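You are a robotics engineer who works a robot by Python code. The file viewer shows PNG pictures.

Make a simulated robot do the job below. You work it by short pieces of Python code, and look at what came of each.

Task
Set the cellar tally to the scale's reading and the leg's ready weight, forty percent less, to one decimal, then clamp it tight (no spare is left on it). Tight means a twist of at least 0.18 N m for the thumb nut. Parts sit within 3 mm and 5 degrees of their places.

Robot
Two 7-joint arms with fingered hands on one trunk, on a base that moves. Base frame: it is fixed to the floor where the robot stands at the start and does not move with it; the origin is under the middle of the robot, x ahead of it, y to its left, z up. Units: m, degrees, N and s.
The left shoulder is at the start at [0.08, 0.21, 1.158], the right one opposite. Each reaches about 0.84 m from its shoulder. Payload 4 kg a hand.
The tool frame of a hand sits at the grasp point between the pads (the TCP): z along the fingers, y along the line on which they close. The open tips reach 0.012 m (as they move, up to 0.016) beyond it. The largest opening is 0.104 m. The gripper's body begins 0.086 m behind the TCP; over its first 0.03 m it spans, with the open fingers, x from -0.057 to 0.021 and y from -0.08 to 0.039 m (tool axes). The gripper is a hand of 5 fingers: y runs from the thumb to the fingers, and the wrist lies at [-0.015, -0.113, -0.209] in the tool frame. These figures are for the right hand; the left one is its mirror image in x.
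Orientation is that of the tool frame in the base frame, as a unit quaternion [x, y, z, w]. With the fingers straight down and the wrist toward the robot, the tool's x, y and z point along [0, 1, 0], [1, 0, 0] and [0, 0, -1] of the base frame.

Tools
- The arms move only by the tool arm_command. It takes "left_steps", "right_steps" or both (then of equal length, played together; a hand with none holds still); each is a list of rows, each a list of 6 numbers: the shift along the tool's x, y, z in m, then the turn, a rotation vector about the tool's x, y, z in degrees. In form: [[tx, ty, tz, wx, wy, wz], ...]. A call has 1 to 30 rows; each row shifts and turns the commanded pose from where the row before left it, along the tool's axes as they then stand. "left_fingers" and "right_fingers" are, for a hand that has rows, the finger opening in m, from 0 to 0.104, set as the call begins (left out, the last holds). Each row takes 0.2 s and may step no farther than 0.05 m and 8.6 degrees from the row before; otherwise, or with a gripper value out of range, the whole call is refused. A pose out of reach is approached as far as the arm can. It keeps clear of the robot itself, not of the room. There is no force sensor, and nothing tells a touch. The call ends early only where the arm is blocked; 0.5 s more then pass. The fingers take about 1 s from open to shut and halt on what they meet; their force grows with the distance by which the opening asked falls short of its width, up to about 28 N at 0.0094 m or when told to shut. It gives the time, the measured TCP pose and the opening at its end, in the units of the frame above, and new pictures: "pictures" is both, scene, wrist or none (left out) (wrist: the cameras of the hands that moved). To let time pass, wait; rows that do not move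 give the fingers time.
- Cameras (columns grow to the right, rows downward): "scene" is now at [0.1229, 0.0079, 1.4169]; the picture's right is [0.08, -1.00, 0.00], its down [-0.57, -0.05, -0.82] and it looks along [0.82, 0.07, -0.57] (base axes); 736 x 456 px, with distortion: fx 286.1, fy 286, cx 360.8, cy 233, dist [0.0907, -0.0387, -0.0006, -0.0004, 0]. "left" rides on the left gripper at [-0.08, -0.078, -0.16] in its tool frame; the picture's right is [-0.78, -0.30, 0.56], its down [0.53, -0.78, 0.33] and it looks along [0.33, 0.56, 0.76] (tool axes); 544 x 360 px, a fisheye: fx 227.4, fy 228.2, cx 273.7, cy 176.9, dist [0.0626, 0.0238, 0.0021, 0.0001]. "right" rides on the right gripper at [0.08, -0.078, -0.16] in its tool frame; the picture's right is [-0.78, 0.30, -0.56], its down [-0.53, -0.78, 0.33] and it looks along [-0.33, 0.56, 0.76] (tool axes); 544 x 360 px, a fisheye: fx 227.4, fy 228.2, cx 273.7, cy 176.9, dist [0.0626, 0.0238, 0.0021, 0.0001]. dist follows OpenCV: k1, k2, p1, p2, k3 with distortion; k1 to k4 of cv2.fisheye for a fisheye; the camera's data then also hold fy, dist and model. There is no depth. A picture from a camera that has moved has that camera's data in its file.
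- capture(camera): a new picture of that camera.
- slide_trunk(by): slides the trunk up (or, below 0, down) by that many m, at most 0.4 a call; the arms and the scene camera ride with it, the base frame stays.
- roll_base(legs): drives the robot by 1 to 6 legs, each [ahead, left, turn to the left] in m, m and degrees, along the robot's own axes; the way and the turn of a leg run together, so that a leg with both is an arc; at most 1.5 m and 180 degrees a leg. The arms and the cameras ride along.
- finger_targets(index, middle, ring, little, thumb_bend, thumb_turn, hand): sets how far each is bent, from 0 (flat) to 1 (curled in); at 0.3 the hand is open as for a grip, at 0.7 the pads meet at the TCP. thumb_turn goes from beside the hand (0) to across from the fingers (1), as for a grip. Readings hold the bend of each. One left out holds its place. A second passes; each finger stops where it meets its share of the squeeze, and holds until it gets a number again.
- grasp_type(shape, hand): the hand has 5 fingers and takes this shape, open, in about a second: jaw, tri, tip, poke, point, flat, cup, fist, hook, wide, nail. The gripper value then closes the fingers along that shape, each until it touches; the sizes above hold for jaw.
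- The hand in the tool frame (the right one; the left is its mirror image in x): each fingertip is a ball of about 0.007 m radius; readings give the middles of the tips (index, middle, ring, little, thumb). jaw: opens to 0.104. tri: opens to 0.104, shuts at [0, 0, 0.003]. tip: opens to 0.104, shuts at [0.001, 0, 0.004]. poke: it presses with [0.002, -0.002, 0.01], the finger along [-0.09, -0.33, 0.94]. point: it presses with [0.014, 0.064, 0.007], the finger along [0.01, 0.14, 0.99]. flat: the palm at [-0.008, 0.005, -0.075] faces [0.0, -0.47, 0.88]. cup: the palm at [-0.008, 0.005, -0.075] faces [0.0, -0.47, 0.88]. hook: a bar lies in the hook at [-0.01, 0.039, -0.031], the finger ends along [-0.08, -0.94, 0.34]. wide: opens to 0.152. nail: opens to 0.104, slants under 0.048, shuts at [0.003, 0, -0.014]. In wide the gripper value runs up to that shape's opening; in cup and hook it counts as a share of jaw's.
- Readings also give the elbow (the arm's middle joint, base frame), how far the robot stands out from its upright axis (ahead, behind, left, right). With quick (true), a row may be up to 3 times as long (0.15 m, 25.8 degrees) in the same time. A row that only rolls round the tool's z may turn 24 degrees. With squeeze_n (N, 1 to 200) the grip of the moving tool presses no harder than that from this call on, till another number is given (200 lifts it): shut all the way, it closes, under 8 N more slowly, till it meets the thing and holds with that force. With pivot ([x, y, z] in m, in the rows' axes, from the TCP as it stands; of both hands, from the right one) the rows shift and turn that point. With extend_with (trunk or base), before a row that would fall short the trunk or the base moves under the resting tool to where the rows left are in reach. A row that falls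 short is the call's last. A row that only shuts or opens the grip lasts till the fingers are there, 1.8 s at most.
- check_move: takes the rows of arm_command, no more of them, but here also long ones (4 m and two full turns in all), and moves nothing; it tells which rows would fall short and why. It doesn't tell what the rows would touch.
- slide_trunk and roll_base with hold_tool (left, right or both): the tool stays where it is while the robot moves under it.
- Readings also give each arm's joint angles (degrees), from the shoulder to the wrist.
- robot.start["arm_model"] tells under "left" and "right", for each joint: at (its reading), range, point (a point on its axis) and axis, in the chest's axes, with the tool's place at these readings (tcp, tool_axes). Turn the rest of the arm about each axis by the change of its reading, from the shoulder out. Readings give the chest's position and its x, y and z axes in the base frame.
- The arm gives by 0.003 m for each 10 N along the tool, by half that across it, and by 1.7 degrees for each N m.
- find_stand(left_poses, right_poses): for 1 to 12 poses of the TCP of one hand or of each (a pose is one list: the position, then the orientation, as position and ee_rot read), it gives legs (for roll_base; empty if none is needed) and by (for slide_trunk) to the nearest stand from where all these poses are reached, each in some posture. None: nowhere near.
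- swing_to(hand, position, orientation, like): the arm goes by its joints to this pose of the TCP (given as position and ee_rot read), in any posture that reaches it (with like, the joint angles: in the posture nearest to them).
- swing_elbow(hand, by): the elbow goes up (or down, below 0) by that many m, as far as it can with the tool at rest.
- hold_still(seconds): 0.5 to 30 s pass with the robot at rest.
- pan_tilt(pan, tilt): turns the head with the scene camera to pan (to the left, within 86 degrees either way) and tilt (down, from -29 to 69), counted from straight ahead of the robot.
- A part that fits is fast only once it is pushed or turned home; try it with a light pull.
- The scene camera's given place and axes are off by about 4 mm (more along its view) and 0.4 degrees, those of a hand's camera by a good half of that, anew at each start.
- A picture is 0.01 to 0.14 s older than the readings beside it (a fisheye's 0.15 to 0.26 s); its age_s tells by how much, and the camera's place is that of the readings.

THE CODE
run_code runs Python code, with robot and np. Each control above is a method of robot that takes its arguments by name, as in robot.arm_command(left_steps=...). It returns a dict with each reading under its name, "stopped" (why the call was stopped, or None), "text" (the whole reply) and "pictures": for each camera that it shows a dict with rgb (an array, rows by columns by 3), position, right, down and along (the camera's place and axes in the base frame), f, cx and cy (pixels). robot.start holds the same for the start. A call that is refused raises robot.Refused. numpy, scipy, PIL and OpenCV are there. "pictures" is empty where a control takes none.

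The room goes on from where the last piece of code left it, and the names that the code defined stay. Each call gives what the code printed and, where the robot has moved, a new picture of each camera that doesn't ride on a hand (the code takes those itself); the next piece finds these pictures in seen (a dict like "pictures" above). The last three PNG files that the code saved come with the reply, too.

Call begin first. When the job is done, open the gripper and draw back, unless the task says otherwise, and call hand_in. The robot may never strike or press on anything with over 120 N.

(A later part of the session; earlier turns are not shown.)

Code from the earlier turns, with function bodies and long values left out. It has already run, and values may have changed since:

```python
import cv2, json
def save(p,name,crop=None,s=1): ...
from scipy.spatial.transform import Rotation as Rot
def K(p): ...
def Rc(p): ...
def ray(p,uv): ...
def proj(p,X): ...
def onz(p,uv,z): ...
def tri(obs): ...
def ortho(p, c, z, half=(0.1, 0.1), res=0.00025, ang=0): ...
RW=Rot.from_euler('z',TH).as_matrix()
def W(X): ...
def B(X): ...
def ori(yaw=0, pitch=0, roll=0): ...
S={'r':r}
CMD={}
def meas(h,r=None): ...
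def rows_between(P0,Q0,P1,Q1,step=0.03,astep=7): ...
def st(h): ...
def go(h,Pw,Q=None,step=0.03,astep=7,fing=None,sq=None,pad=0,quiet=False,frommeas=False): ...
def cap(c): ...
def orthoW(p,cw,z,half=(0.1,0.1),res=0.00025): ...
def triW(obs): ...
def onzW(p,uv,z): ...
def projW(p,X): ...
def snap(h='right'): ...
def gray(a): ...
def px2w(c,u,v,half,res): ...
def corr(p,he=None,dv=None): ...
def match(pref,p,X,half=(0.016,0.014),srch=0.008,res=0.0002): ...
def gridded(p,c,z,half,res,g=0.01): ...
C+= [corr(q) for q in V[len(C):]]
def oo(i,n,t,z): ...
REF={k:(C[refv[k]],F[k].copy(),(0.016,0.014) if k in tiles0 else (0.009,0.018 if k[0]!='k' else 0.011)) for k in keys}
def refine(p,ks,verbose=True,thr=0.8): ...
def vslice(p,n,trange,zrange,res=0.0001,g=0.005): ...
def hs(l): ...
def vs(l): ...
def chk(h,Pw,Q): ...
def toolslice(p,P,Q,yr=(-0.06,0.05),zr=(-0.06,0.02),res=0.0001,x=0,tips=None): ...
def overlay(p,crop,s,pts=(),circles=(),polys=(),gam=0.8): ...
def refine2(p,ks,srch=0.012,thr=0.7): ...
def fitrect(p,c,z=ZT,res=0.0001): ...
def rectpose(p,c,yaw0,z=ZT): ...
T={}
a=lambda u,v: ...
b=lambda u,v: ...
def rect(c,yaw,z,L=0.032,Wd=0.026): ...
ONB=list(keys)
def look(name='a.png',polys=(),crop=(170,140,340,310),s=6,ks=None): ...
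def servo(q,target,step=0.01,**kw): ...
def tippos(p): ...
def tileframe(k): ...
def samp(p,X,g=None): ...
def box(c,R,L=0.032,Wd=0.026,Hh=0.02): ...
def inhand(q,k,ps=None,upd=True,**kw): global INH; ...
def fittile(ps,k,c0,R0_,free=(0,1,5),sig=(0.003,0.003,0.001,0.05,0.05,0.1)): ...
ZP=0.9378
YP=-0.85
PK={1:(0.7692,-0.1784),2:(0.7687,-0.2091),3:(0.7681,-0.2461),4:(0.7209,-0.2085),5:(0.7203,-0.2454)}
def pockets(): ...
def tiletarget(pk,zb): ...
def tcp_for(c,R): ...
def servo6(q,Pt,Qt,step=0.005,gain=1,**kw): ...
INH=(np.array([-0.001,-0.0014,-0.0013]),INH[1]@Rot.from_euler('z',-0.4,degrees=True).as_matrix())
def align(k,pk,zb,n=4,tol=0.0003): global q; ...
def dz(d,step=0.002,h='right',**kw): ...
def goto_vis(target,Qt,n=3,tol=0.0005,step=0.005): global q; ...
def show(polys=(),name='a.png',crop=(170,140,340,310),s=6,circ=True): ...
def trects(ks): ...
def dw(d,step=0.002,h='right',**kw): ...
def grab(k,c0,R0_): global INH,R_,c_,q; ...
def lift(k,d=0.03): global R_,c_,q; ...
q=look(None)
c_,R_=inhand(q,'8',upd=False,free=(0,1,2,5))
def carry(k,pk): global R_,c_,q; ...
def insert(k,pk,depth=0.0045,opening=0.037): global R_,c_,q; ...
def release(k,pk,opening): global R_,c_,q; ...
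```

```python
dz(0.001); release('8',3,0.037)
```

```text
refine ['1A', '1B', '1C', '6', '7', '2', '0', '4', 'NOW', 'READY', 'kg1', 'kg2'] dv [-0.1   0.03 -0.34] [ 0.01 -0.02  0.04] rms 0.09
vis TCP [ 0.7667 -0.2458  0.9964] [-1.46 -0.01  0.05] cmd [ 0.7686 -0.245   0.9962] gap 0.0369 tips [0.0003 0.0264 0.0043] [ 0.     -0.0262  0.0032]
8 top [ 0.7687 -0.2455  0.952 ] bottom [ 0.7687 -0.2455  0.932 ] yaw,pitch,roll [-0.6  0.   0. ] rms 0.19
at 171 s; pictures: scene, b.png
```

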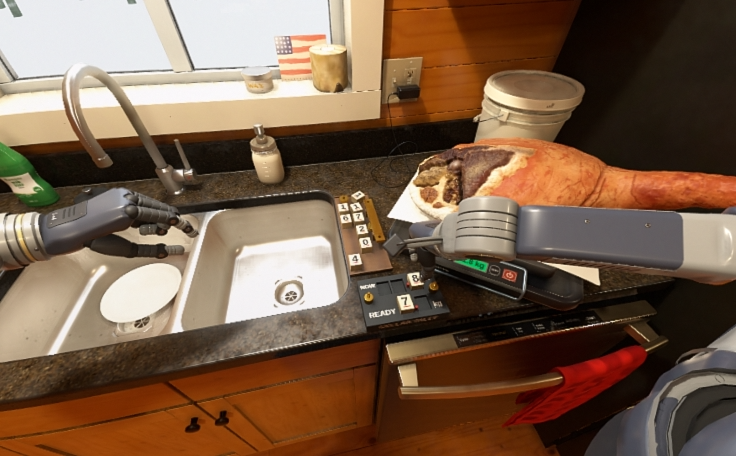

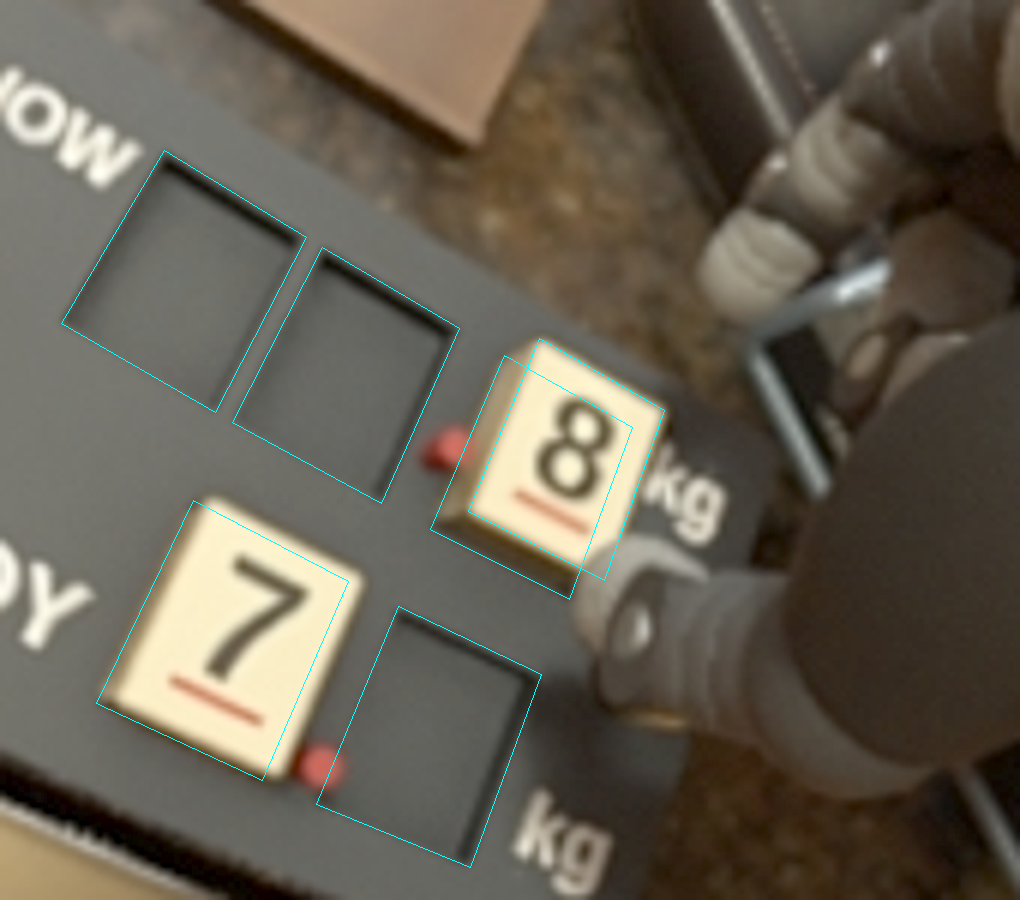

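```python
go('right',[0.80,-0.20,1.02],ori(0),quiet=True)
go('right',[1.0,-0.175,1.02],ori(20),fing=0.033,quiet=True)
yC=28.9; ey=np.array([np.cos(np.radians(yC)),np.sin(np.radians(yC)),0]); cC=np.array([T['1C'][0],T['1C'][1],0])
go('right',cC+0.0025*ey+[0,0,0.995],ori(yC),pad=1,step=0.02)
go('right',cC+0.0025*ey+[0,0,0.975],ori(yC),pad=1,step=0.01)
q=look(None); show(trects(['1C','1A','1B']))
```

```text
right t 177.4 W [ 1.085  -0.1862  0.995 ] yaw/.. [29.  -0.3 -0.4] gap 0.0335 J [7.2, 87.7, -78.8, 16.0, 92.7, -56.2, -24.7] stopped None
right t 178.3 W [ 1.0851 -0.1847  0.9751] yaw/.. [29.  -0.1 -0.4] gap 0.0335 J [6.5, 85.8, -78.1, 14.7, 92.3, -54.5, -26.1] stopped None
refine ['1A', '1B', '1C', '6', '7', '2'] dv [ 0.53 -0.39  1.25] [ 0.    0.01 -0.01] rms 0.05
vis TCP [ 1.0864 -0.1852  0.9752] [28.9  -0.05 -0.43] cmd [ 1.0873 -0.1847  0.975 ] gap 0.0335 tips [-0.0002  0.0229  0.0045] [-0.0007 -0.0249  0.003 ]
at 179 s; pictures: scene, a.png
```

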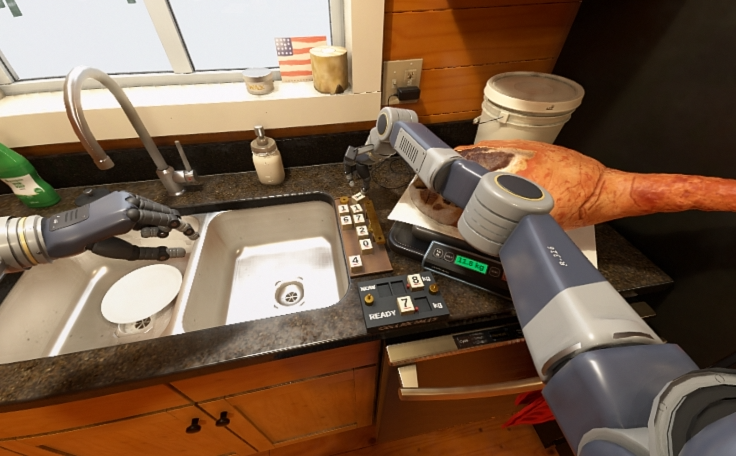

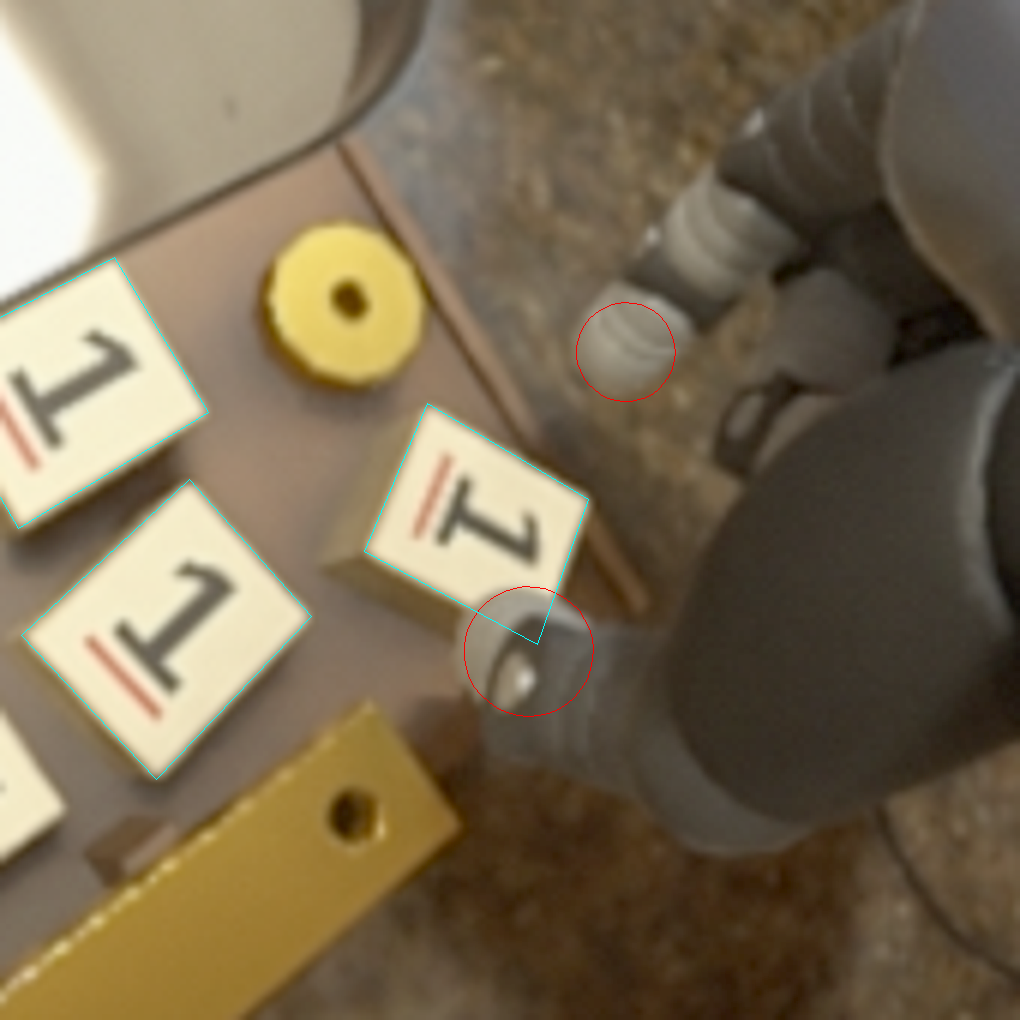

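```python
r=robot.slide_trunk(by=-0.03,hold_tool='right'); S['r']=r; st('right'); CMD.clear(); CMD['right']=meas('right')
ONB.remove('1C')
q=look(None)
goto_vis(cC+0.0025*ey+[0,0,0.957],ori(yC),tol=0.0006)
dw([0,0,-0.008],step=0.004)
dw(0.002*ey+[0,0,-0.0075])
q=look(None); c_,R_=fittile(q,'1C',*tileframe('1C'))
show(trects(['1A','1B'])+box(c_,R_)[:1]); st('right')
```

```text
right t 179.9 W [ 1.085  -0.1864  0.9771] yaw/.. [29.  -0.3 -0.4] gap 0.0335 J [7.3, 88.6, -79.4, 16.1, 93.5, -56.8, -24.5] stopped None
refine ['1A', '1B', '6', '7', '2'] dv [0.09 0.59 0.1 ] [ 0.    0.   -0.05] rms 0.05
vis TCP [ 1.0859 -0.1854  0.9761] [28.95 -0.25 -0.52] cmd [ 1.085  -0.1864  0.9771] gap 0.0335 tips [-0.0002  0.0229  0.0045] [-0.0007 -0.0249  0.003 ]
refine ['1A', '1B', '6', '7', '2'] dv [0.54 0.29 0.94] [0.   0.01 0.  ] rms 0.04
vis TCP [ 1.0876 -0.1845  0.9574] [28.92  0.21  0.41] cmd [ 1.0865 -0.1857  0.958 ] gap 0.0335 tips [-0.0002  0.0229  0.0045] [-0.0007 -0.0249  0.003 ]
refine ['1A', '1B', '6', '7', '2'] dv [ 1.92 -0.15  0.06] [ 0.   -0.   -0.01] rms 0.06
vis TCP [ 1.0891 -0.1834  0.9413] [28.92  0.4   0.27] cmd [ 1.0882 -0.1847  0.9425] gap 0.0335 tips [-0.0002  0.0229  0.0045] [-0.0007 -0.0249  0.003 ]
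1C top [ 1.0858 -0.1857  0.9441] bottom [ 1.0858 -0.1857  0.9241] yaw,pitch,roll [-61.3   0.    0. ] rms 0.49
right t 184.6 W [ 1.0874 -0.184   0.9411] yaw/.. [29.   0.1  0.4] gap 0.0335 J [4.1, 85.6, -77.0, 9.7, 94.1, -54.4, -29.5] stopped None
at 185 s; pictures: scene, a.png
```

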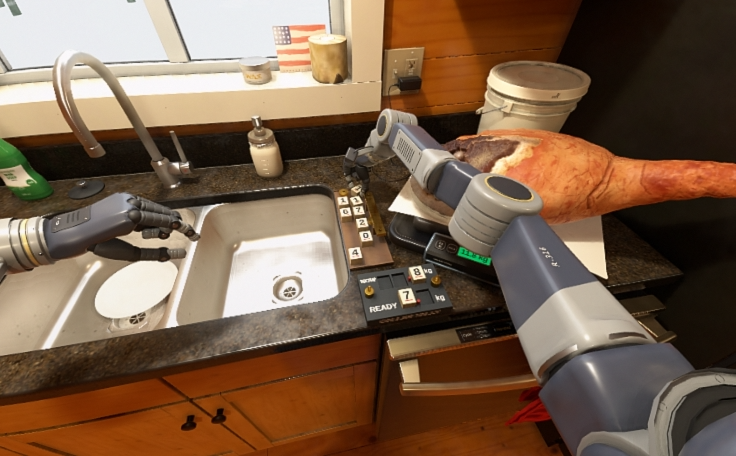

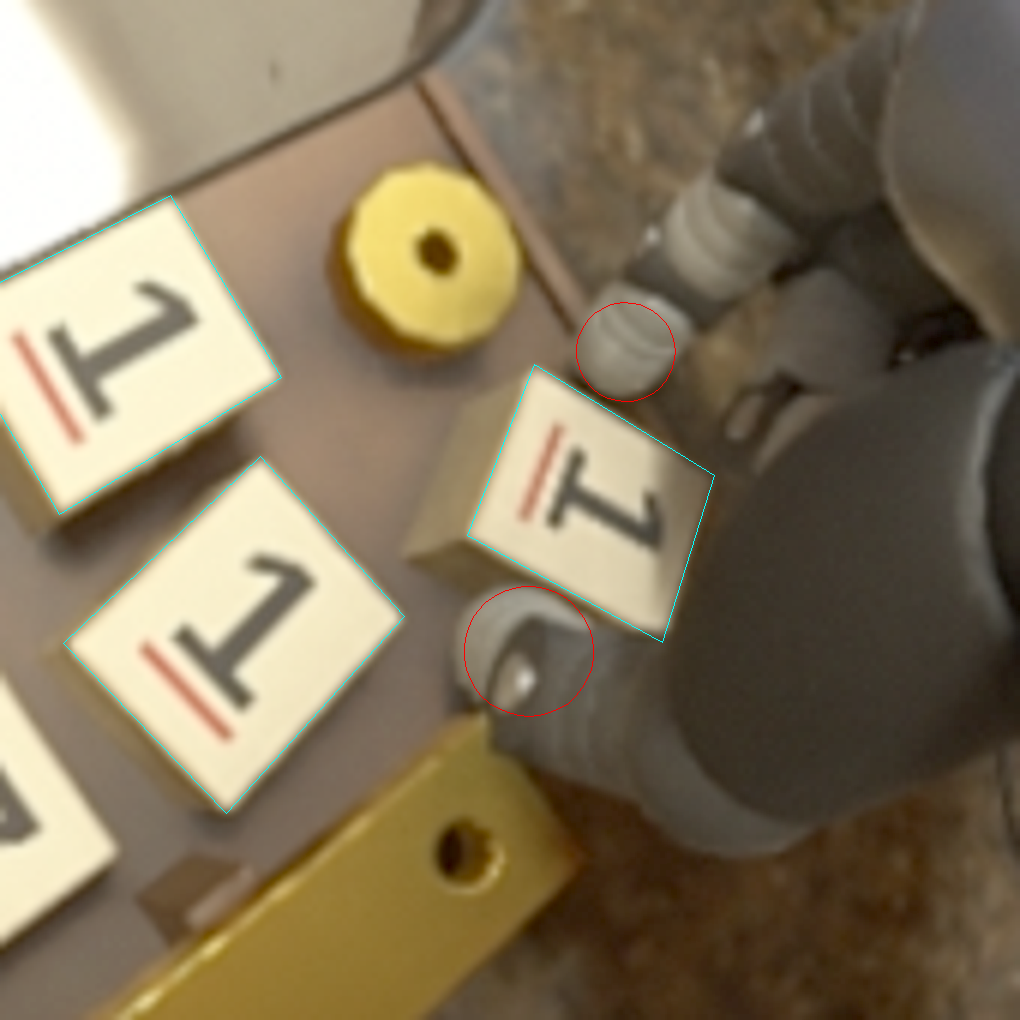

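```python
grab('1C',c_+B(0.003*ey),R_)
dz(0.004,step=0.001); q=look(None); inhand(q,'1C',upd=False)
lift('1C',0.026)
```

```text
refine ['1A', '1B', '6', '7', '2'] dv [ 1.92 -0.13  0.12] [ 0.   -0.   -0.01] rms 0.06
vis TCP [ 1.0891 -0.1834  0.9415] [28.92  0.39  0.27] cmd [ 1.0882 -0.1847  0.9425] gap 0.0196 tips [0.0002 0.016  0.0037] [-0.0001 -0.0198  0.0031]
1C top [ 1.0879 -0.1845  0.9441] bottom [ 1.0879 -0.1845  0.9241] yaw,pitch,roll [-60.5   0.    0. ] rms 0.49
INH [-0.0004 -0.0017 -0.0026]
refine ['1A', '1B', '6', '7', '2'] dv [0.74 0.39 0.52] [0. 0. 0.] rms 0.04
vis TCP [ 1.0895 -0.1842  0.9445] [28.91  0.28  0.37] cmd [ 1.0882 -0.1847  0.9465] gap 0.0196 tips [0.0002 0.016  0.0037] [-0.0001 -0.0198  0.0031]
1C top [ 1.0882 -0.1853  0.9471] bottom [ 1.0882 -0.1853  0.9271] yaw,pitch,roll [-60.6   0.    0.1] rms 0.5
  in hand [-0.0004 -0.0017 -0.0026] turn [ 0.   0.  -0.1]
refine ['1A', '1B', '6', '7', '2'] dv [ 1.   -0.9  -0.42] [-0.   -0.01 -0.02] rms 0.04
vis TCP [ 1.0899 -0.1836  0.9715] [28.94  0.3   0.36] cmd [ 1.0882 -0.1847  0.9725] gap 0.0196 tips [0.0002 0.016  0.0037] [-0.0001 -0.0198  0.0031]
1C top [ 1.0886 -0.1847  0.974 ] bottom [ 1.0887 -0.1847  0.9541] yaw,pitch,roll [-60.6   0.    0.1] rms 0.48
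  in hand [-0.0004 -0.0017 -0.0026] turn [ 0.  -0.  -0.2]
at 191 s; pictures: scene, a.png, b.png
```

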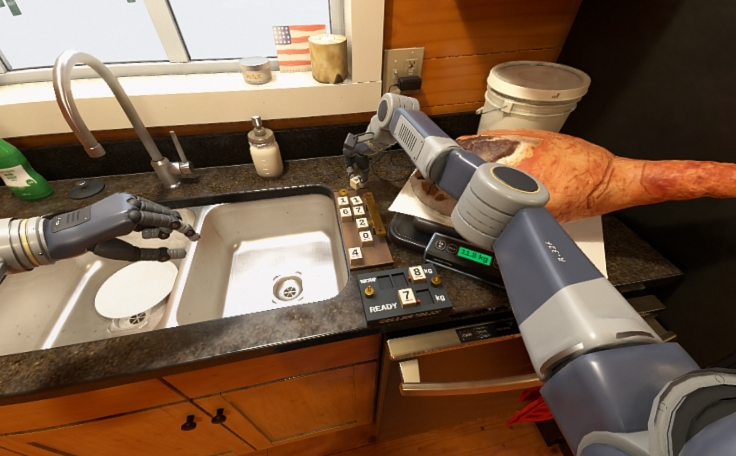

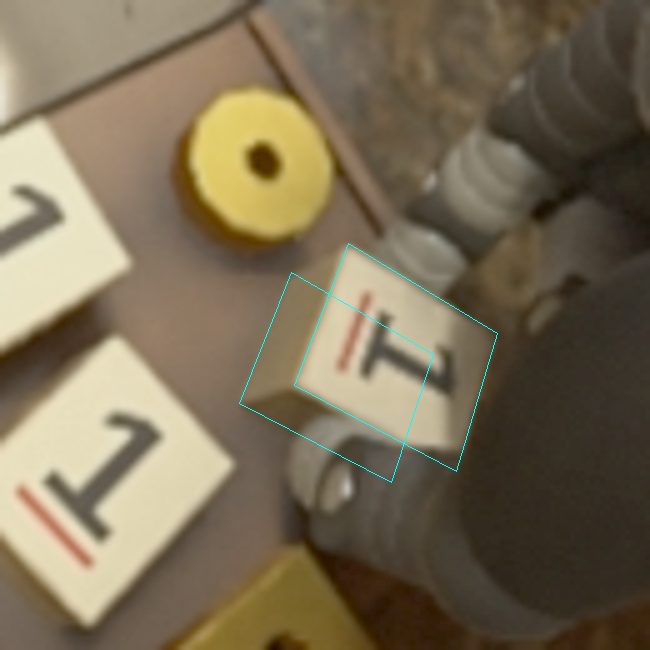

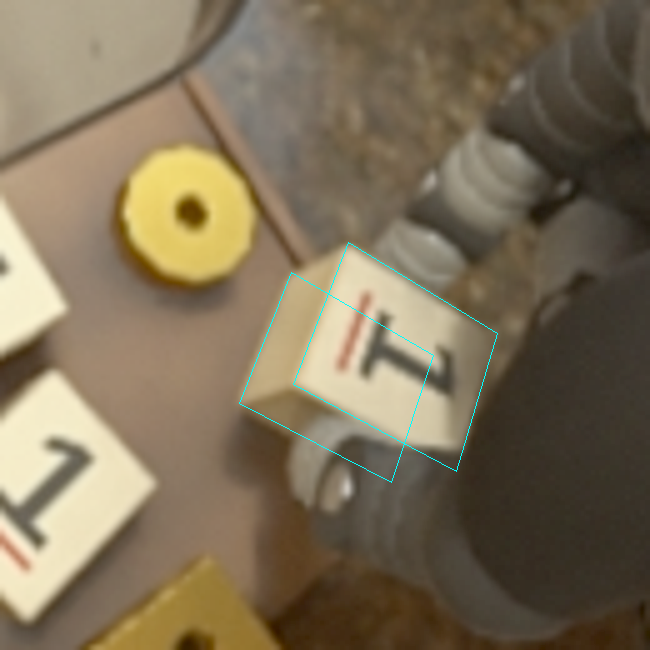

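```python
go('right',[1.06,-0.183,1.005],step=0.008,quiet=True)
go('right',[0.79,-0.178,1.005],step=0.02)
r=robot.slide_trunk(by=0.04,hold_tool='right'); S['r']=r; CMD.clear(); CMD['right']=meas('right')
Pt,Qt=tcp_for(*tiletarget(1,ZP+0.042)); chk('right',W(Pt),Qt)
carry('1C',1)
```

```text
right t 196.2 W [ 0.7906 -0.1772  1.0035] yaw/.. [29.   0.1  0.5] gap 0.0196 J [54.5, 95.5, -86.5, 113.1, 76.2, -59.3, 35.5] stopped None
every row is in reach
right fingertips at the last pose, as now bent (base frame): [[0.785, 0.038, 0.995], [0.798, 0.023, 1.058], [0.815, 0.023, 1.063], [0.826, 0.026, 1.068], [0.792, 0.003, 0.996]]
right t 200.4 W [ 0.7695 -0.1781  1.0018] yaw/.. [88.7  0.4 -0.3] gap 0.0184 J [51.3, 82.6, -85.6, 93.7, 110.6, -70.3, -50.5] stopped None
right t 201.8 W [ 0.7675 -0.1778  0.9755] yaw/.. [88.5  0.5 -0.4] gap 0.0183 J [51.6, 79.4, -88.1, 93.6, 107.6, -68.5, -51.7] stopped None
refine ['READY', 'kg1', 'kg2'] dv [-0.51  0.22  0.09] [ 0.    0.   -0.02] rms 0.23
vis TCP [ 0.7686 -0.1758  0.9755] [88.57  0.49 -0.36] cmd [ 0.7688 -0.1767  0.9742] gap 0.0183 tips [0.0002 0.016  0.0037] [-0.0003 -0.0211  0.0031]
1C top [ 0.7692 -0.1773  0.9781] bottom [ 0.7692 -0.1773  0.9581] yaw,pitch,roll [-0.3  0.1 -0.2] rms 0.35
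  in hand [-0.0006 -0.0014 -0.0026] turn [-0.  -0.   0.5]
at 202 s; pictures: scene, a.png
```

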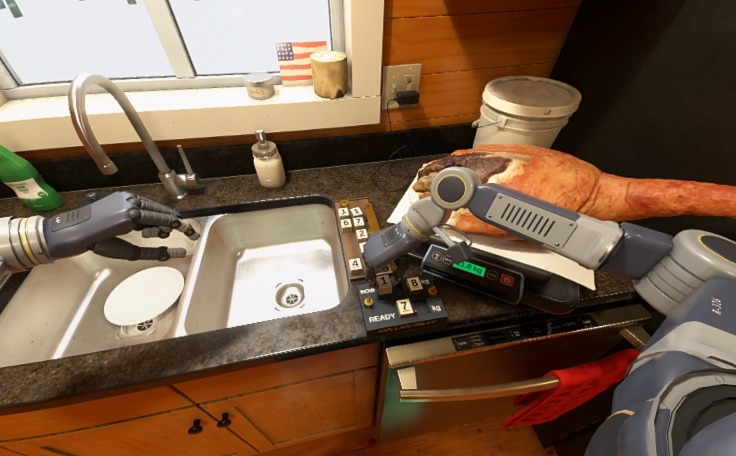

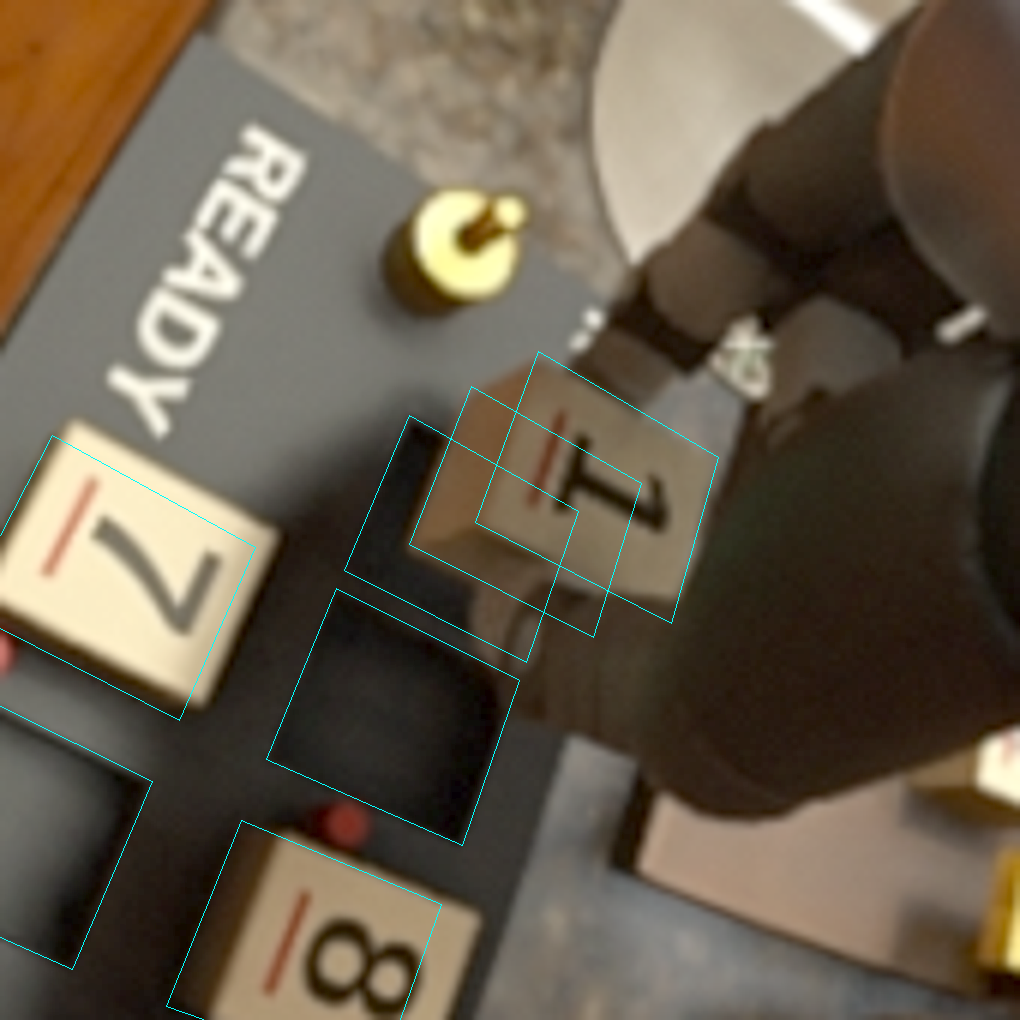

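```python
inhand(q,'1C',upd=False,free=range(6))
inhand(q,'1C')
align('1C',1,ZP+0.0025)
inhand(q,'1C',upd=False,free=range(6))
```

```text
1C top [ 0.7692 -0.1772  0.978 ] bottom [ 0.7696 -0.1774  0.958 ] yaw,pitch,roll [-0.6 -0.9 -0.5] rms 0.34
  in hand [-0.0007 -0.0014 -0.0025] turn [-0.3 -1.   0.2]
1C top [ 0.7692 -0.1773  0.9781] bottom [ 0.7692 -0.1773  0.9581] yaw,pitch,roll [-0.3  0.1 -0.2] rms 0.35
  in hand [-0.0006 -0.0014 -0.0026] turn [-0.  -0.   0.5]
err mm [  0.02  -1.13 -17.78] [ 0.17 -0.03 -0.53]
refine ['READY', 'kg1', 'kg2'] dv [ 0.79  1.24 -0.48] [-0.   -0.01  0.01] rms 0.2
vis TCP [ 0.7684 -0.177   0.9581] [87.97  0.64 -0.42] cmd [ 0.7688 -0.1778  0.9565] gap 0.0184 tips [0.0002 0.016  0.0037] [ 0.0009 -0.0208  0.0031]
err mm [ 0.14 -0.01 -0.31] [ 0.27 -0.14  0.07]
1C top [ 0.7685 -0.1785  0.9606] bottom [ 0.7685 -0.1786  0.9406] yaw,pitch,roll [-3.   0.2 -0.2] rms 0.35
  in hand [-0.0001 -0.0016 -0.0026] turn [ 0.   0.  -2.1]
1C top [ 0.7687 -0.1784  0.9602] bottom [ 0.7689 -0.1783  0.9402] yaw,pitch,roll [-3.2 -0.4  0.2] rms 0.35
  in hand [-0.0003 -0.0014 -0.0022] turn [ 0.4 -0.6 -2.2]
at 204 s; pictures: scene, a.png
```

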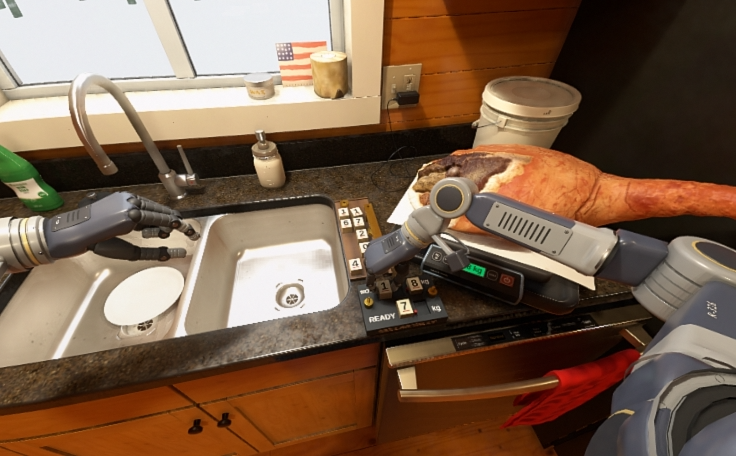

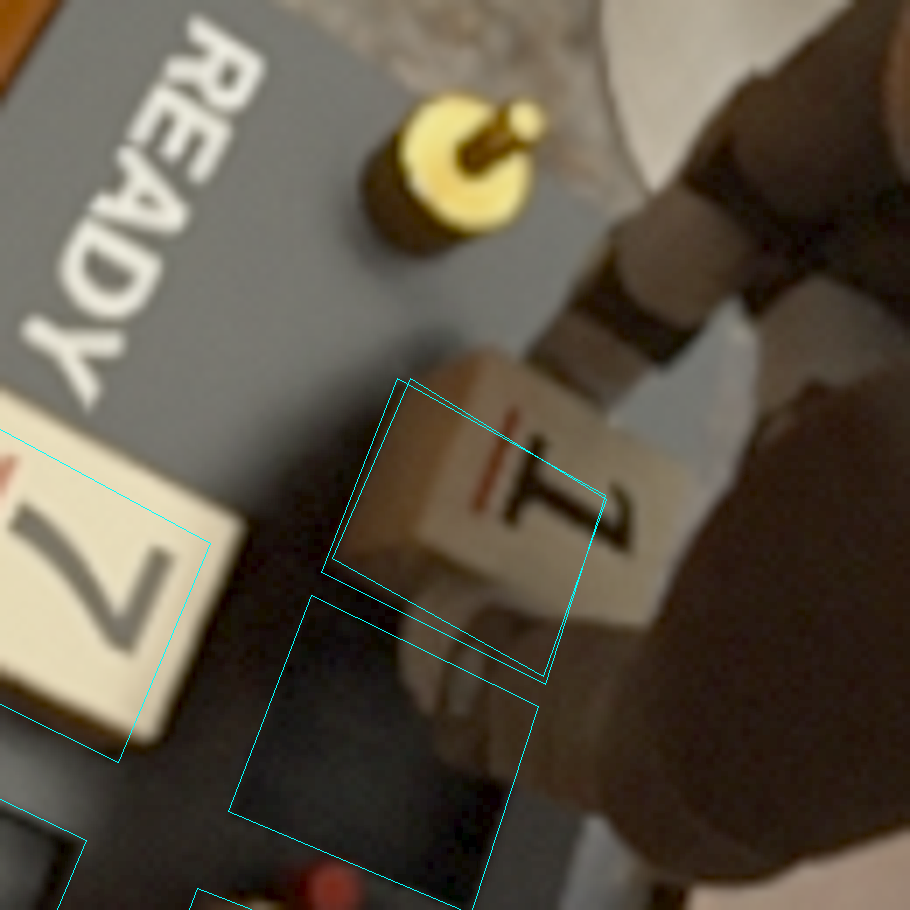

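```python
inhand(q,'1C')
Pt,Qt=tcp_for(*tiletarget(1,ZP+0.0025)); servo6(q,Pt,Qt); q=look(None); inhand(q,'1C')
align('1C',1,ZP+0.0025)
c_,R_=inhand(q,'1C',upd=False)
e=W(c_)[:2]-np.array(PK[1]); yw=Rot.from_matrix(RW.T@R_).as_euler('ZYX',degrees=True)[0]
print(e,yw)
if np.abs(e).max()<0.0005 and abs(yw-YP)<1: insert('1C',1,depth=0.0035,opening=0.031)
```

```text
1C top [ 0.7685 -0.1785  0.9606] bottom [ 0.7685 -0.1786  0.9406] yaw,pitch,roll [-3.   0.2 -0.2] rms 0.35
  in hand [-0.0001 -0.0016 -0.0026] turn [ 0.   0.  -2.1]
refine ['READY', 'kg1', 'kg2'] dv [0.48 1.02 0.23] [-0. -0. -0.] rms 0.22
vis TCP [ 0.7695 -0.1775  0.9573] [90.01  0.03 -0.06] cmd [ 0.7694 -0.1777  0.9562] gap 0.0206 tips [0.0002 0.016  0.0037] [-0.0001 -0.0203  0.0022]
1C top [ 0.7701 -0.1786  0.9599] bottom [ 0.7702 -0.1785  0.9399] yaw,pitch,roll [-0.  -0.4  0.1] rms 0.32
  in hand [-0.0005 -0.0011 -0.0026] turn [-0. -0.  1.]
err mm [-0.86  0.19  0.44] [-0.24  0.34 -0.83]
refine ['READY', 'kg1', 'kg2'] dv [ 0.91  1.01 -0.17] [-0.   -0.01  0.01] rms 0.2
vis TCP [ 0.7684 -0.177   0.958 ] [89.49  0.55  0.1 ] cmd [ 0.7686 -0.1775  0.9566] gap 0.0206 tips [0.0002 0.016  0.0037] [-0.0001 -0.0203  0.0022]
err mm [ 0.27 -0.34 -0.23] [-0.26 -0.2  -0.3 ]
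refine ['READY', 'kg1', 'kg2'] dv [ 0.46  0.8  -0.15] [-0.   -0.01  0.01] rms 0.21
vis TCP [ 0.7685 -0.1775  0.9577] [88.9   0.43 -0.43] cmd [ 0.7689 -0.1779  0.9564] gap 0.0206 tips [0.0002 0.016  0.0037] [-0.0001 -0.0203  0.0022]
err mm [0.19 0.17 0.07] [0.22 0.05 0.29]
1C top [ 0.769  -0.1786  0.9602] bottom [ 0.769  -0.1787  0.9402] yaw,pitch,roll [-0.9 -0.  -0.2] rms 0.32
  in hand [-0.0005 -0.0011 -0.0026] turn [-0.  -0.   0.2]
1C top [ 0.769  -0.1786  0.9602] bottom [ 0.769  -0.1787  0.9402] yaw,pitch,roll [-0.9 -0.  -0.2] rms 0.32
  in hand [-0.0005 -0.0011 -0.0026] turn [-0.  -0.   0.2]
[-0.0002 -0.0002] -0.9235534032507303
refine ['READY', 'kg1', 'kg2'] dv [ 0.5   1.3  -0.05] [-0.   -0.    0.01] rms 0.2
vis TCP [ 0.769  -0.1773  0.9542] [88.92  0.42 -0.36] cmd [ 0.7689 -0.1779  0.9531] gap 0.0206 tips [0.0002 0.0171 0.0053] [-0.0001 -0.0203  0.0022]
1C top [ 0.7697 -0.178   0.9567] bottom [ 0.7697 -0.178   0.9367] yaw,pitch,roll [-1.2 -0.  -0.2] rms 0.33
  in hand [-0.0007 -0.0007 -0.0026] turn [ 0.   0.  -0.1]
refine ['READY', 'kg1', 'kg2'] dv [-0.12  1.95  0.9 ] [-0.    0.   -0.01] rms 0.24
vis TCP [ 0.7687 -0.1772  0.9517] [88.97  0.42 -0.41] cmd [ 0.7689 -0.1779  0.9504] gap 0.02 tips [0.0014 0.0165 0.0041] [-0.0003 -0.0195  0.0031]
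1C top [ 0.7693 -0.1778  0.9542] bottom [ 0.7693 -0.1779  0.9342] yaw,pitch,roll [-0.8 -0.  -0.2] rms 0.35
  in hand [-0.0006 -0.0006 -0.0026] turn [-0.  -0.   0.3]
slip 0.0004932835907212308 depth 0.0035749670529989785
refine ['NOW', 'READY', 'kg1', 'kg2'] dv [0.51 0.68 0.12] [ 0.01 -0.   -0.01] rms 0.17
vis TCP [ 0.7684 -0.1775  0.9955] [88.95  0.38 -0.37] cmd [ 0.7689 -0.1779  0.9954] gap 0.0328 tips [0.0013 0.023  0.0036] [ 0.0005 -0.0239  0.0038]
1C top [ 0.7705 -0.1766  0.9459] bottom [ 0.7705 -0.1766  0.9259] yaw,pitch,roll [-0.6  0.   0. ] rms 0.75
at 216 s; pictures: scene, a.png, b.png
```

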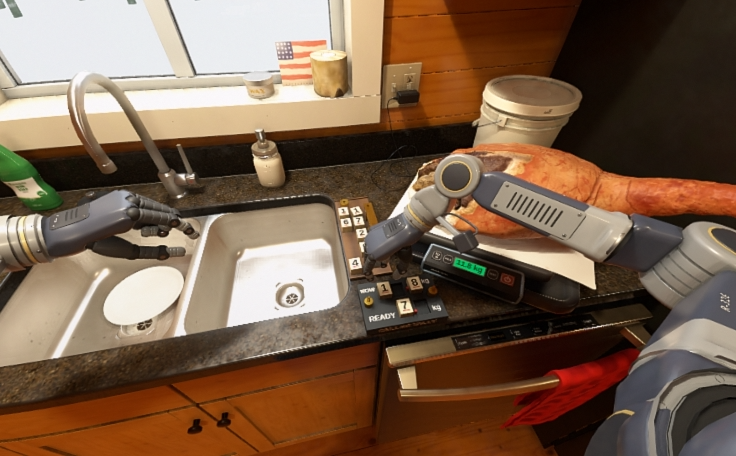

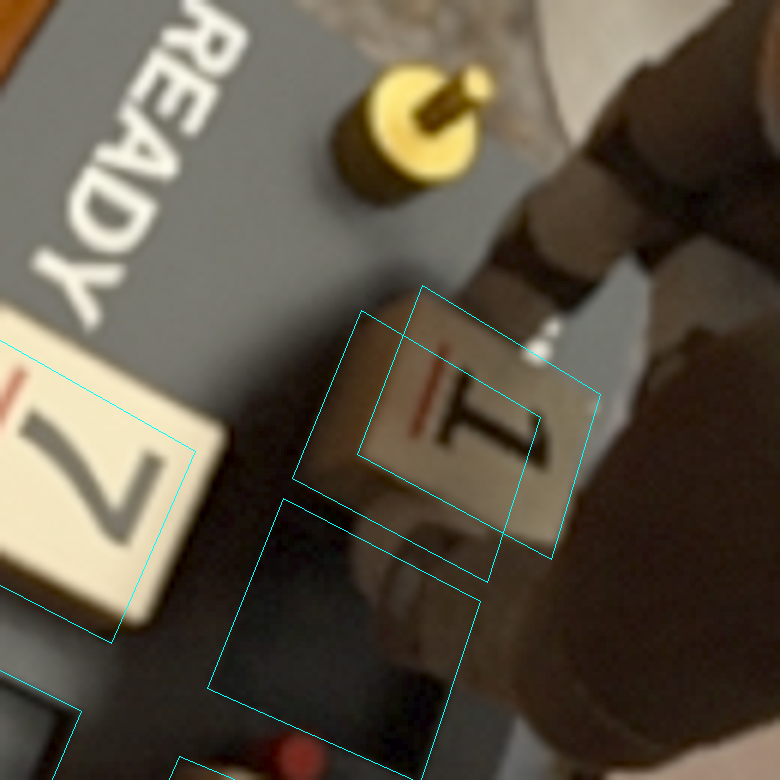

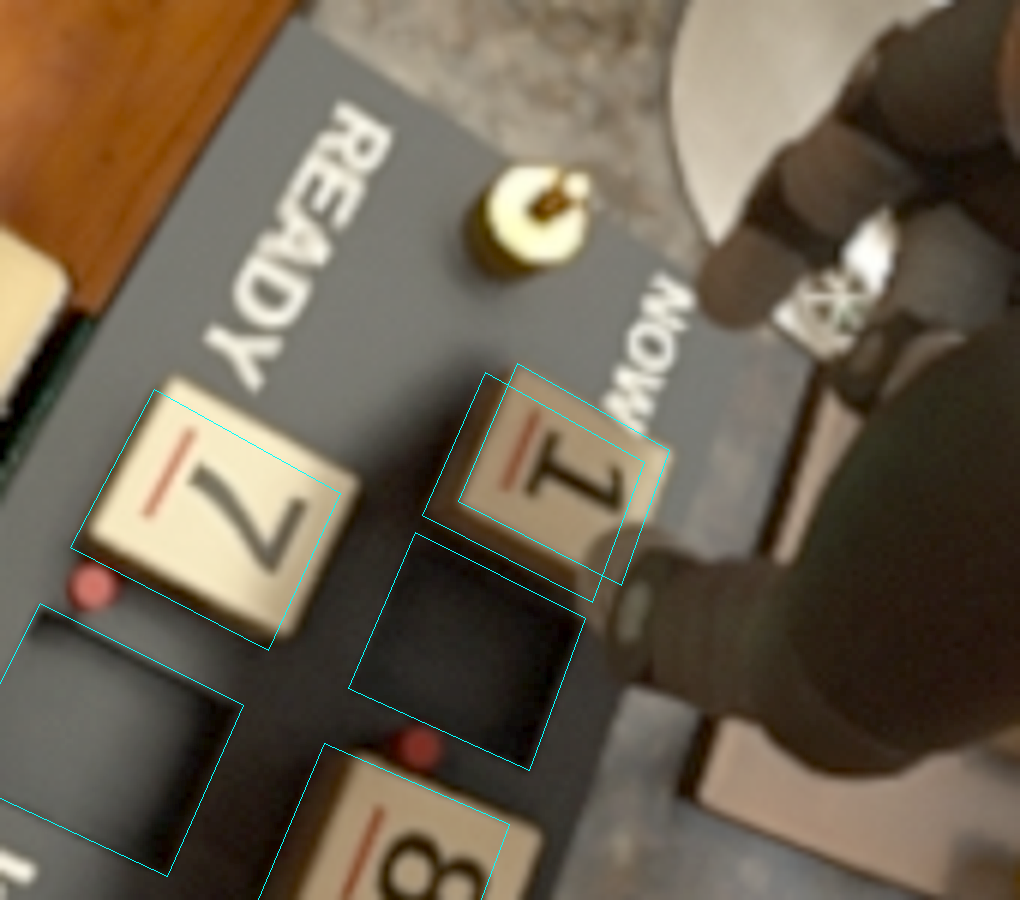

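```python
go('right',[0.79,-0.178,1.01],quiet=True)
go('right',[0.85,-0.16,1.01],ori(0),fing=0.04,astep=6,quiet=True)
go('right',[0.991,-0.135,0.995],ori(-0.8),pad=1,quiet=True)
go('right',[0.991,-0.135,0.968],step=0.01,pad=1)
q=look(None)
goto_vis([0.9905,-0.1348,0.957],ori(-0.8),tol=0.0006)
show(trects(['6','1A','1B','7']))
```

```text
right t 222.7 W [ 0.9912 -0.1366  0.9695] yaw/.. [-0.8 -0.1 -0.1] gap 0.0392 J [18.5, 88.9, -98.6, 63.6, 62.0, -57.9, 56.9] stopped None
refine ['6'] dv [ 1.58 -1.31  0.69] [-0. -0. -0.] rms 0.04
vis TCP [ 0.9925 -0.1367  0.9672] [-0.78 -0.09 -0.14] cmd [ 0.991 -0.135  0.968] gap 0.0392 tips [-0.0003  0.0264  0.0043] [-0.0006 -0.0283  0.0029]
refine ['6'] dv [-0.26 -0.95  0.18] [-0. -0. -0.] rms 0.02
vis TCP [ 0.989  -0.1342  0.9581] [-0.78 -0.07 -0.1 ] cmd [ 0.989  -0.1331  0.9578] gap 0.0392 tips [-0.0003  0.0264  0.0043] [-0.0006 -0.0283  0.0029]
refine ['6'] dv [-0.75 -0.57 -0.08] [-0.  0. -0.] rms 0.03
vis TCP [ 0.991  -0.1352  0.9567] [-0.91 -0.12 -0.08] cmd [ 0.9904 -0.1337  0.9567] gap 0.0392 tips [-0.0003  0.0264  0.0043] [-0.0006 -0.0283  0.0029]
at 226 s; pictures: scene, a.png
```

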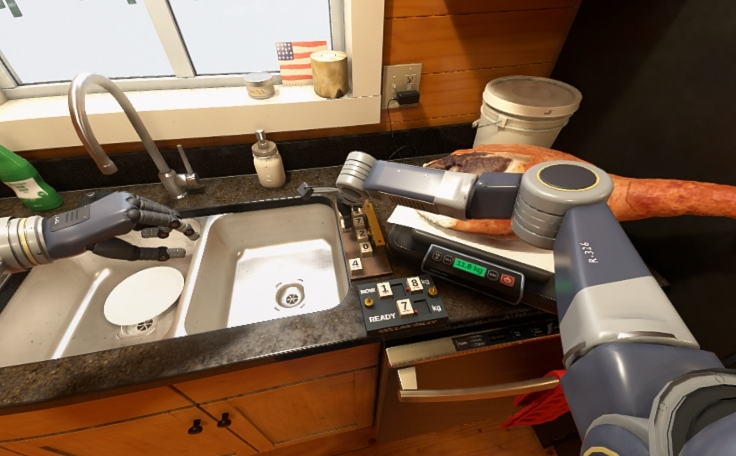

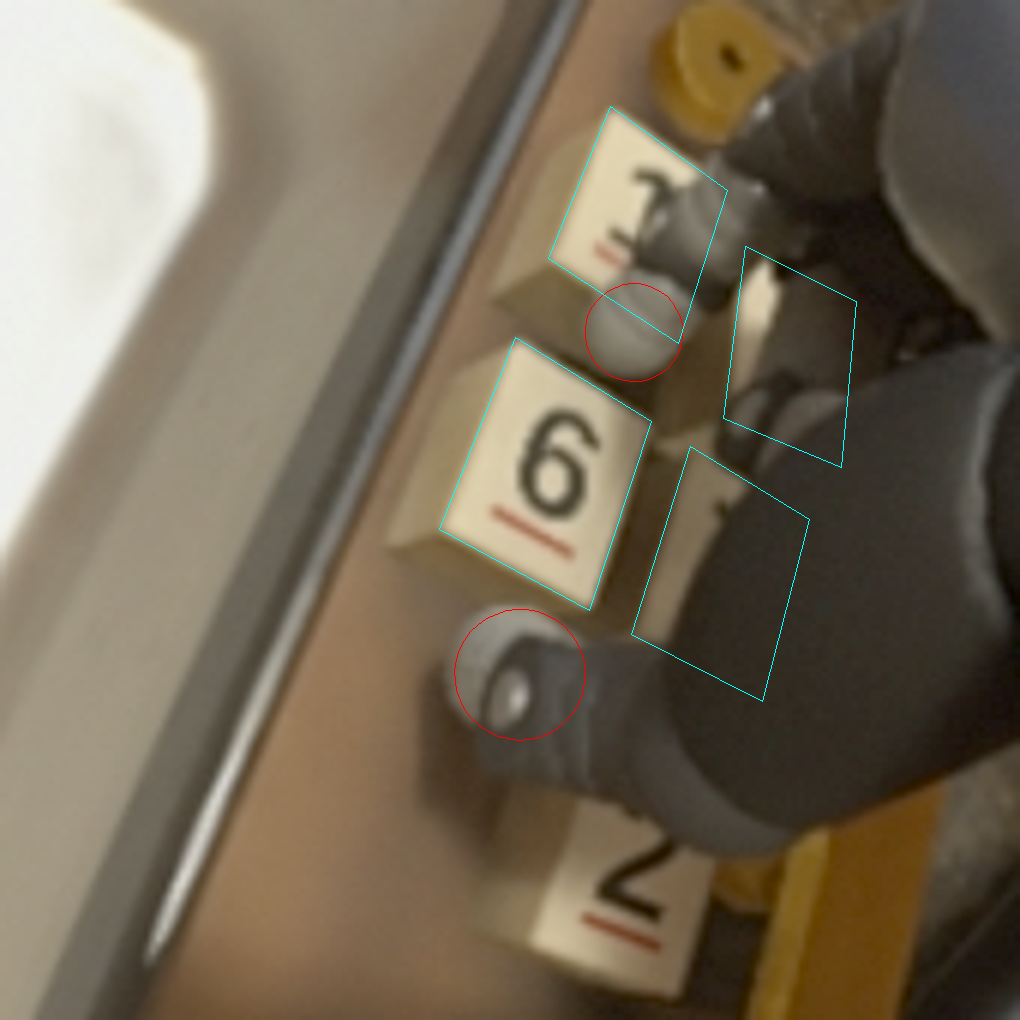

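```python
def addfeat(name,X0,pref,others,half,srch=0.008):
    X=np.array(X0,float); uv0=projW(pref,X)[0]
    for it in range(3):
        ob=[(pref,uv0)]
        for p in others:
            uv=projW(p,X)[0]
            if not(12<uv[0]<532 and 12<uv[1]<348): continue
            Xm,mx=match(pref,p,X,half,srch=srch)
            if mx>0.7: ob.append((p,projW(p,Xm)[0]))
        X,e=triW(ob)
    print(name,X,len(ob),np.abs(e).max()); REF[name]=(pref,X,half); return X
Xd,_=triW([(C[6],(82,189)),(C[4],(60,200)),(C[7],(51,225))]); print(Xd,_)
addfeat('drain',Xd,C[6],[C[i] for i in (0,1,4,5,7,9)],(0.022,0.022),0.012)
addfeat('ctr1',[1.165,-0.10,0.918],C[7],[C[i] for i in (6,8,12,4)],(0.02,0.02))
addfeat('ctr2',[1.14,-0.16,0.918],C[7],[C[i] for i in (6,8,12,4)],(0.018,0.018))
addfeat('nutF',[1.092,-0.1449,0.9346],C[7],[C[i] for i in (6,8,12,4)],(0.009,0.009))
ONB.remove('6'); ONB+=['drain','ctr1','ctr2']
dw([0,0,-0.008],step=0.004)
dw([-0.003,0,-0.006]); dw([-0.009,0,0],step=0.002); dw([0.002,0,0.002]); dz(0.025,step=0.006)
go('right',[1.0415,-0.1345,0.97],step=0.015,pad=1,quiet=True)
q=look(None); show(trects(['6','1A','1B','7']))
```

```text
[0.9691 0.0525 0.6836] [[-0.4, -1.8], [1.3, 1.1], [-0.2, 0.2]]
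drain [0.9697 0.0535 0.679 ] 7 0.2
ctr1 [ 1.1685 -0.0984  0.9132] 5 0.8
ctr2 [ 1.0498 -0.1328  1.0676] 1 0.0
nutF [ 1.0912 -0.1443  0.9364] 5 0.3
refine ['1A', '2', 'ctr1'] dv [-0.85 -1.08 -0.43] [-0.01 -0.01 -0.03] rms 0.14
vis TCP [ 1.0425 -0.1357  0.9696] [-0.87 -0.17 -0.14] cmd [ 1.0415 -0.1345  0.97  ] gap 0.0392 tips [-0.0003  0.0264  0.0043] [-0.0006 -0.0283  0.0029]
at 234 s; pictures: scene, a.png
```

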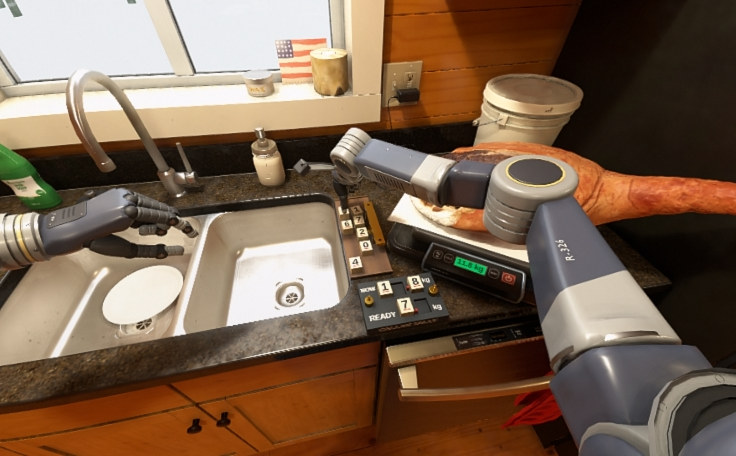

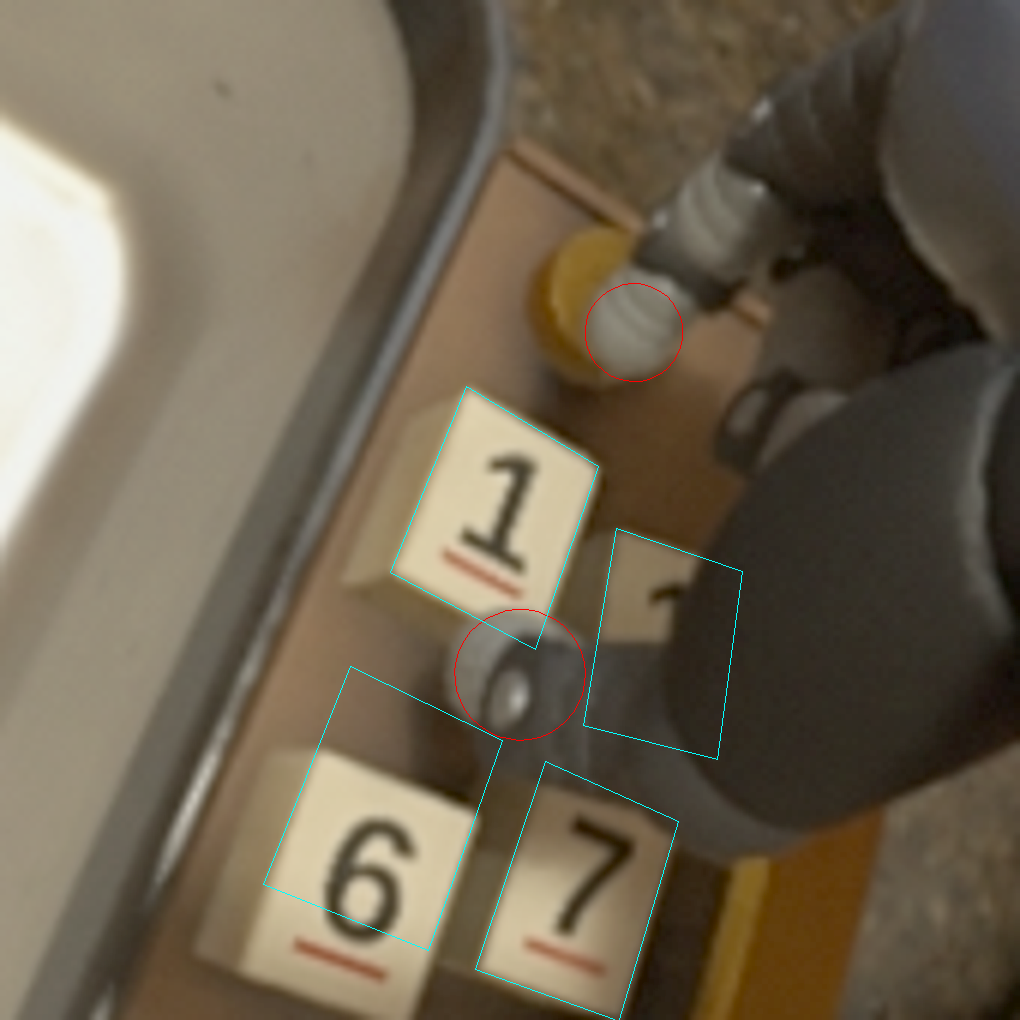

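```python
ONB.remove('ctr2')
def match(pref,p,X,half=(0.016,0.014),srch=0.008,res=0.0002):
    pad=0.004
    def norm(im):
        g=np.log(gray(im)+15); return g-cv2.GaussianBlur(g,(0,0),0.003/res)
    k=int(round(pad/res))
    T_=norm(orthoW(pref,X,X[2],(half[0]+pad,half[1]+pad),res))[k:-k,k:-k]; I=norm(orthoW(p,X,X[2],(half[0]+srch+pad,half[1]+srch+pad),res))[k:-k,k:-k]
    m=cv2.matchTemplate(I,T_,cv2.TM_CCOEFF_NORMED); _,mx,_,(u,v)=cv2.minMaxLoc(m)
    du=dv=0
    if 0<u<m.shape[1]-1 and 0<v<m.shape[0]-1:
        du=0.5*(m[v,u-1]-m[v,u+1])/(m[v,u-1]-2*m[v,u]+m[v,u+1]); dv=0.5*(m[v-1,u]-m[v+1,u])/(m[v-1,u]-2*m[v,u]+m[v+1,u])
    else: mx=0
    d=np.array([-(v+dv-(m.shape[0]-1)/2)*res,-(u+du-(m.shape[1]-1)/2)*res,0])
    return X+d,mx
q=look(None)
goto_vis([1.0420,-0.1355,0.957],ori(-0.8),tol=0.0006)
ONB.remove('1A')
dw([0,0,-0.008],step=0.004); dw([0,0,-0.0072])
q=look(None); c_,R_=fittile(q,'1A',*tileframe('1A'))
show(trects(['1B','7'])+box(c_,R_)[:1])
```

```text
refine ['1A', '7', '2', 'ctr1'] dv [-0.97 -0.86 -0.48] [-0.01  0.   -0.06] rms 0.15
vis TCP [ 1.0424 -0.1355  0.9696] [-0.89 -0.16 -0.15] cmd [ 1.0415 -0.1345  0.97  ] gap 0.0392 tips [-0.0003  0.0264  0.0043] [-0.0006 -0.0283  0.0029]
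refine ['1A', '7', 'ctr1'] dv [ 0.27 -0.55 -0.39] [-0.   -0.01 -0.03] rms 0.11
vis TCP [ 1.0415 -0.1358  0.9573] [-0.96  0.31  0.46] cmd [ 1.0411 -0.1345  0.9574] gap 0.0392 tips [-0.0003  0.0264  0.0043] [-0.0006 -0.0283  0.0029]
refine ['ctr1'] dv [-0.35 -0.9  -0.16] [-0.    0.   -0.01] rms 0.03
vis TCP [ 1.0419 -0.136   0.9427] [-0.78  0.42  0.48] cmd [ 1.0411 -0.1345  0.9422] gap 0.0392 tips [-0.0003  0.0264  0.0043] [-0.0006 -0.0283  0.0029]
1A top [ 1.0423 -0.1361  0.9441] bottom [ 1.0423 -0.1361  0.9241] yaw,pitch,roll [-0.7  0.   0. ] rms 0.44
at 238 s; pictures: scene, a.png
```

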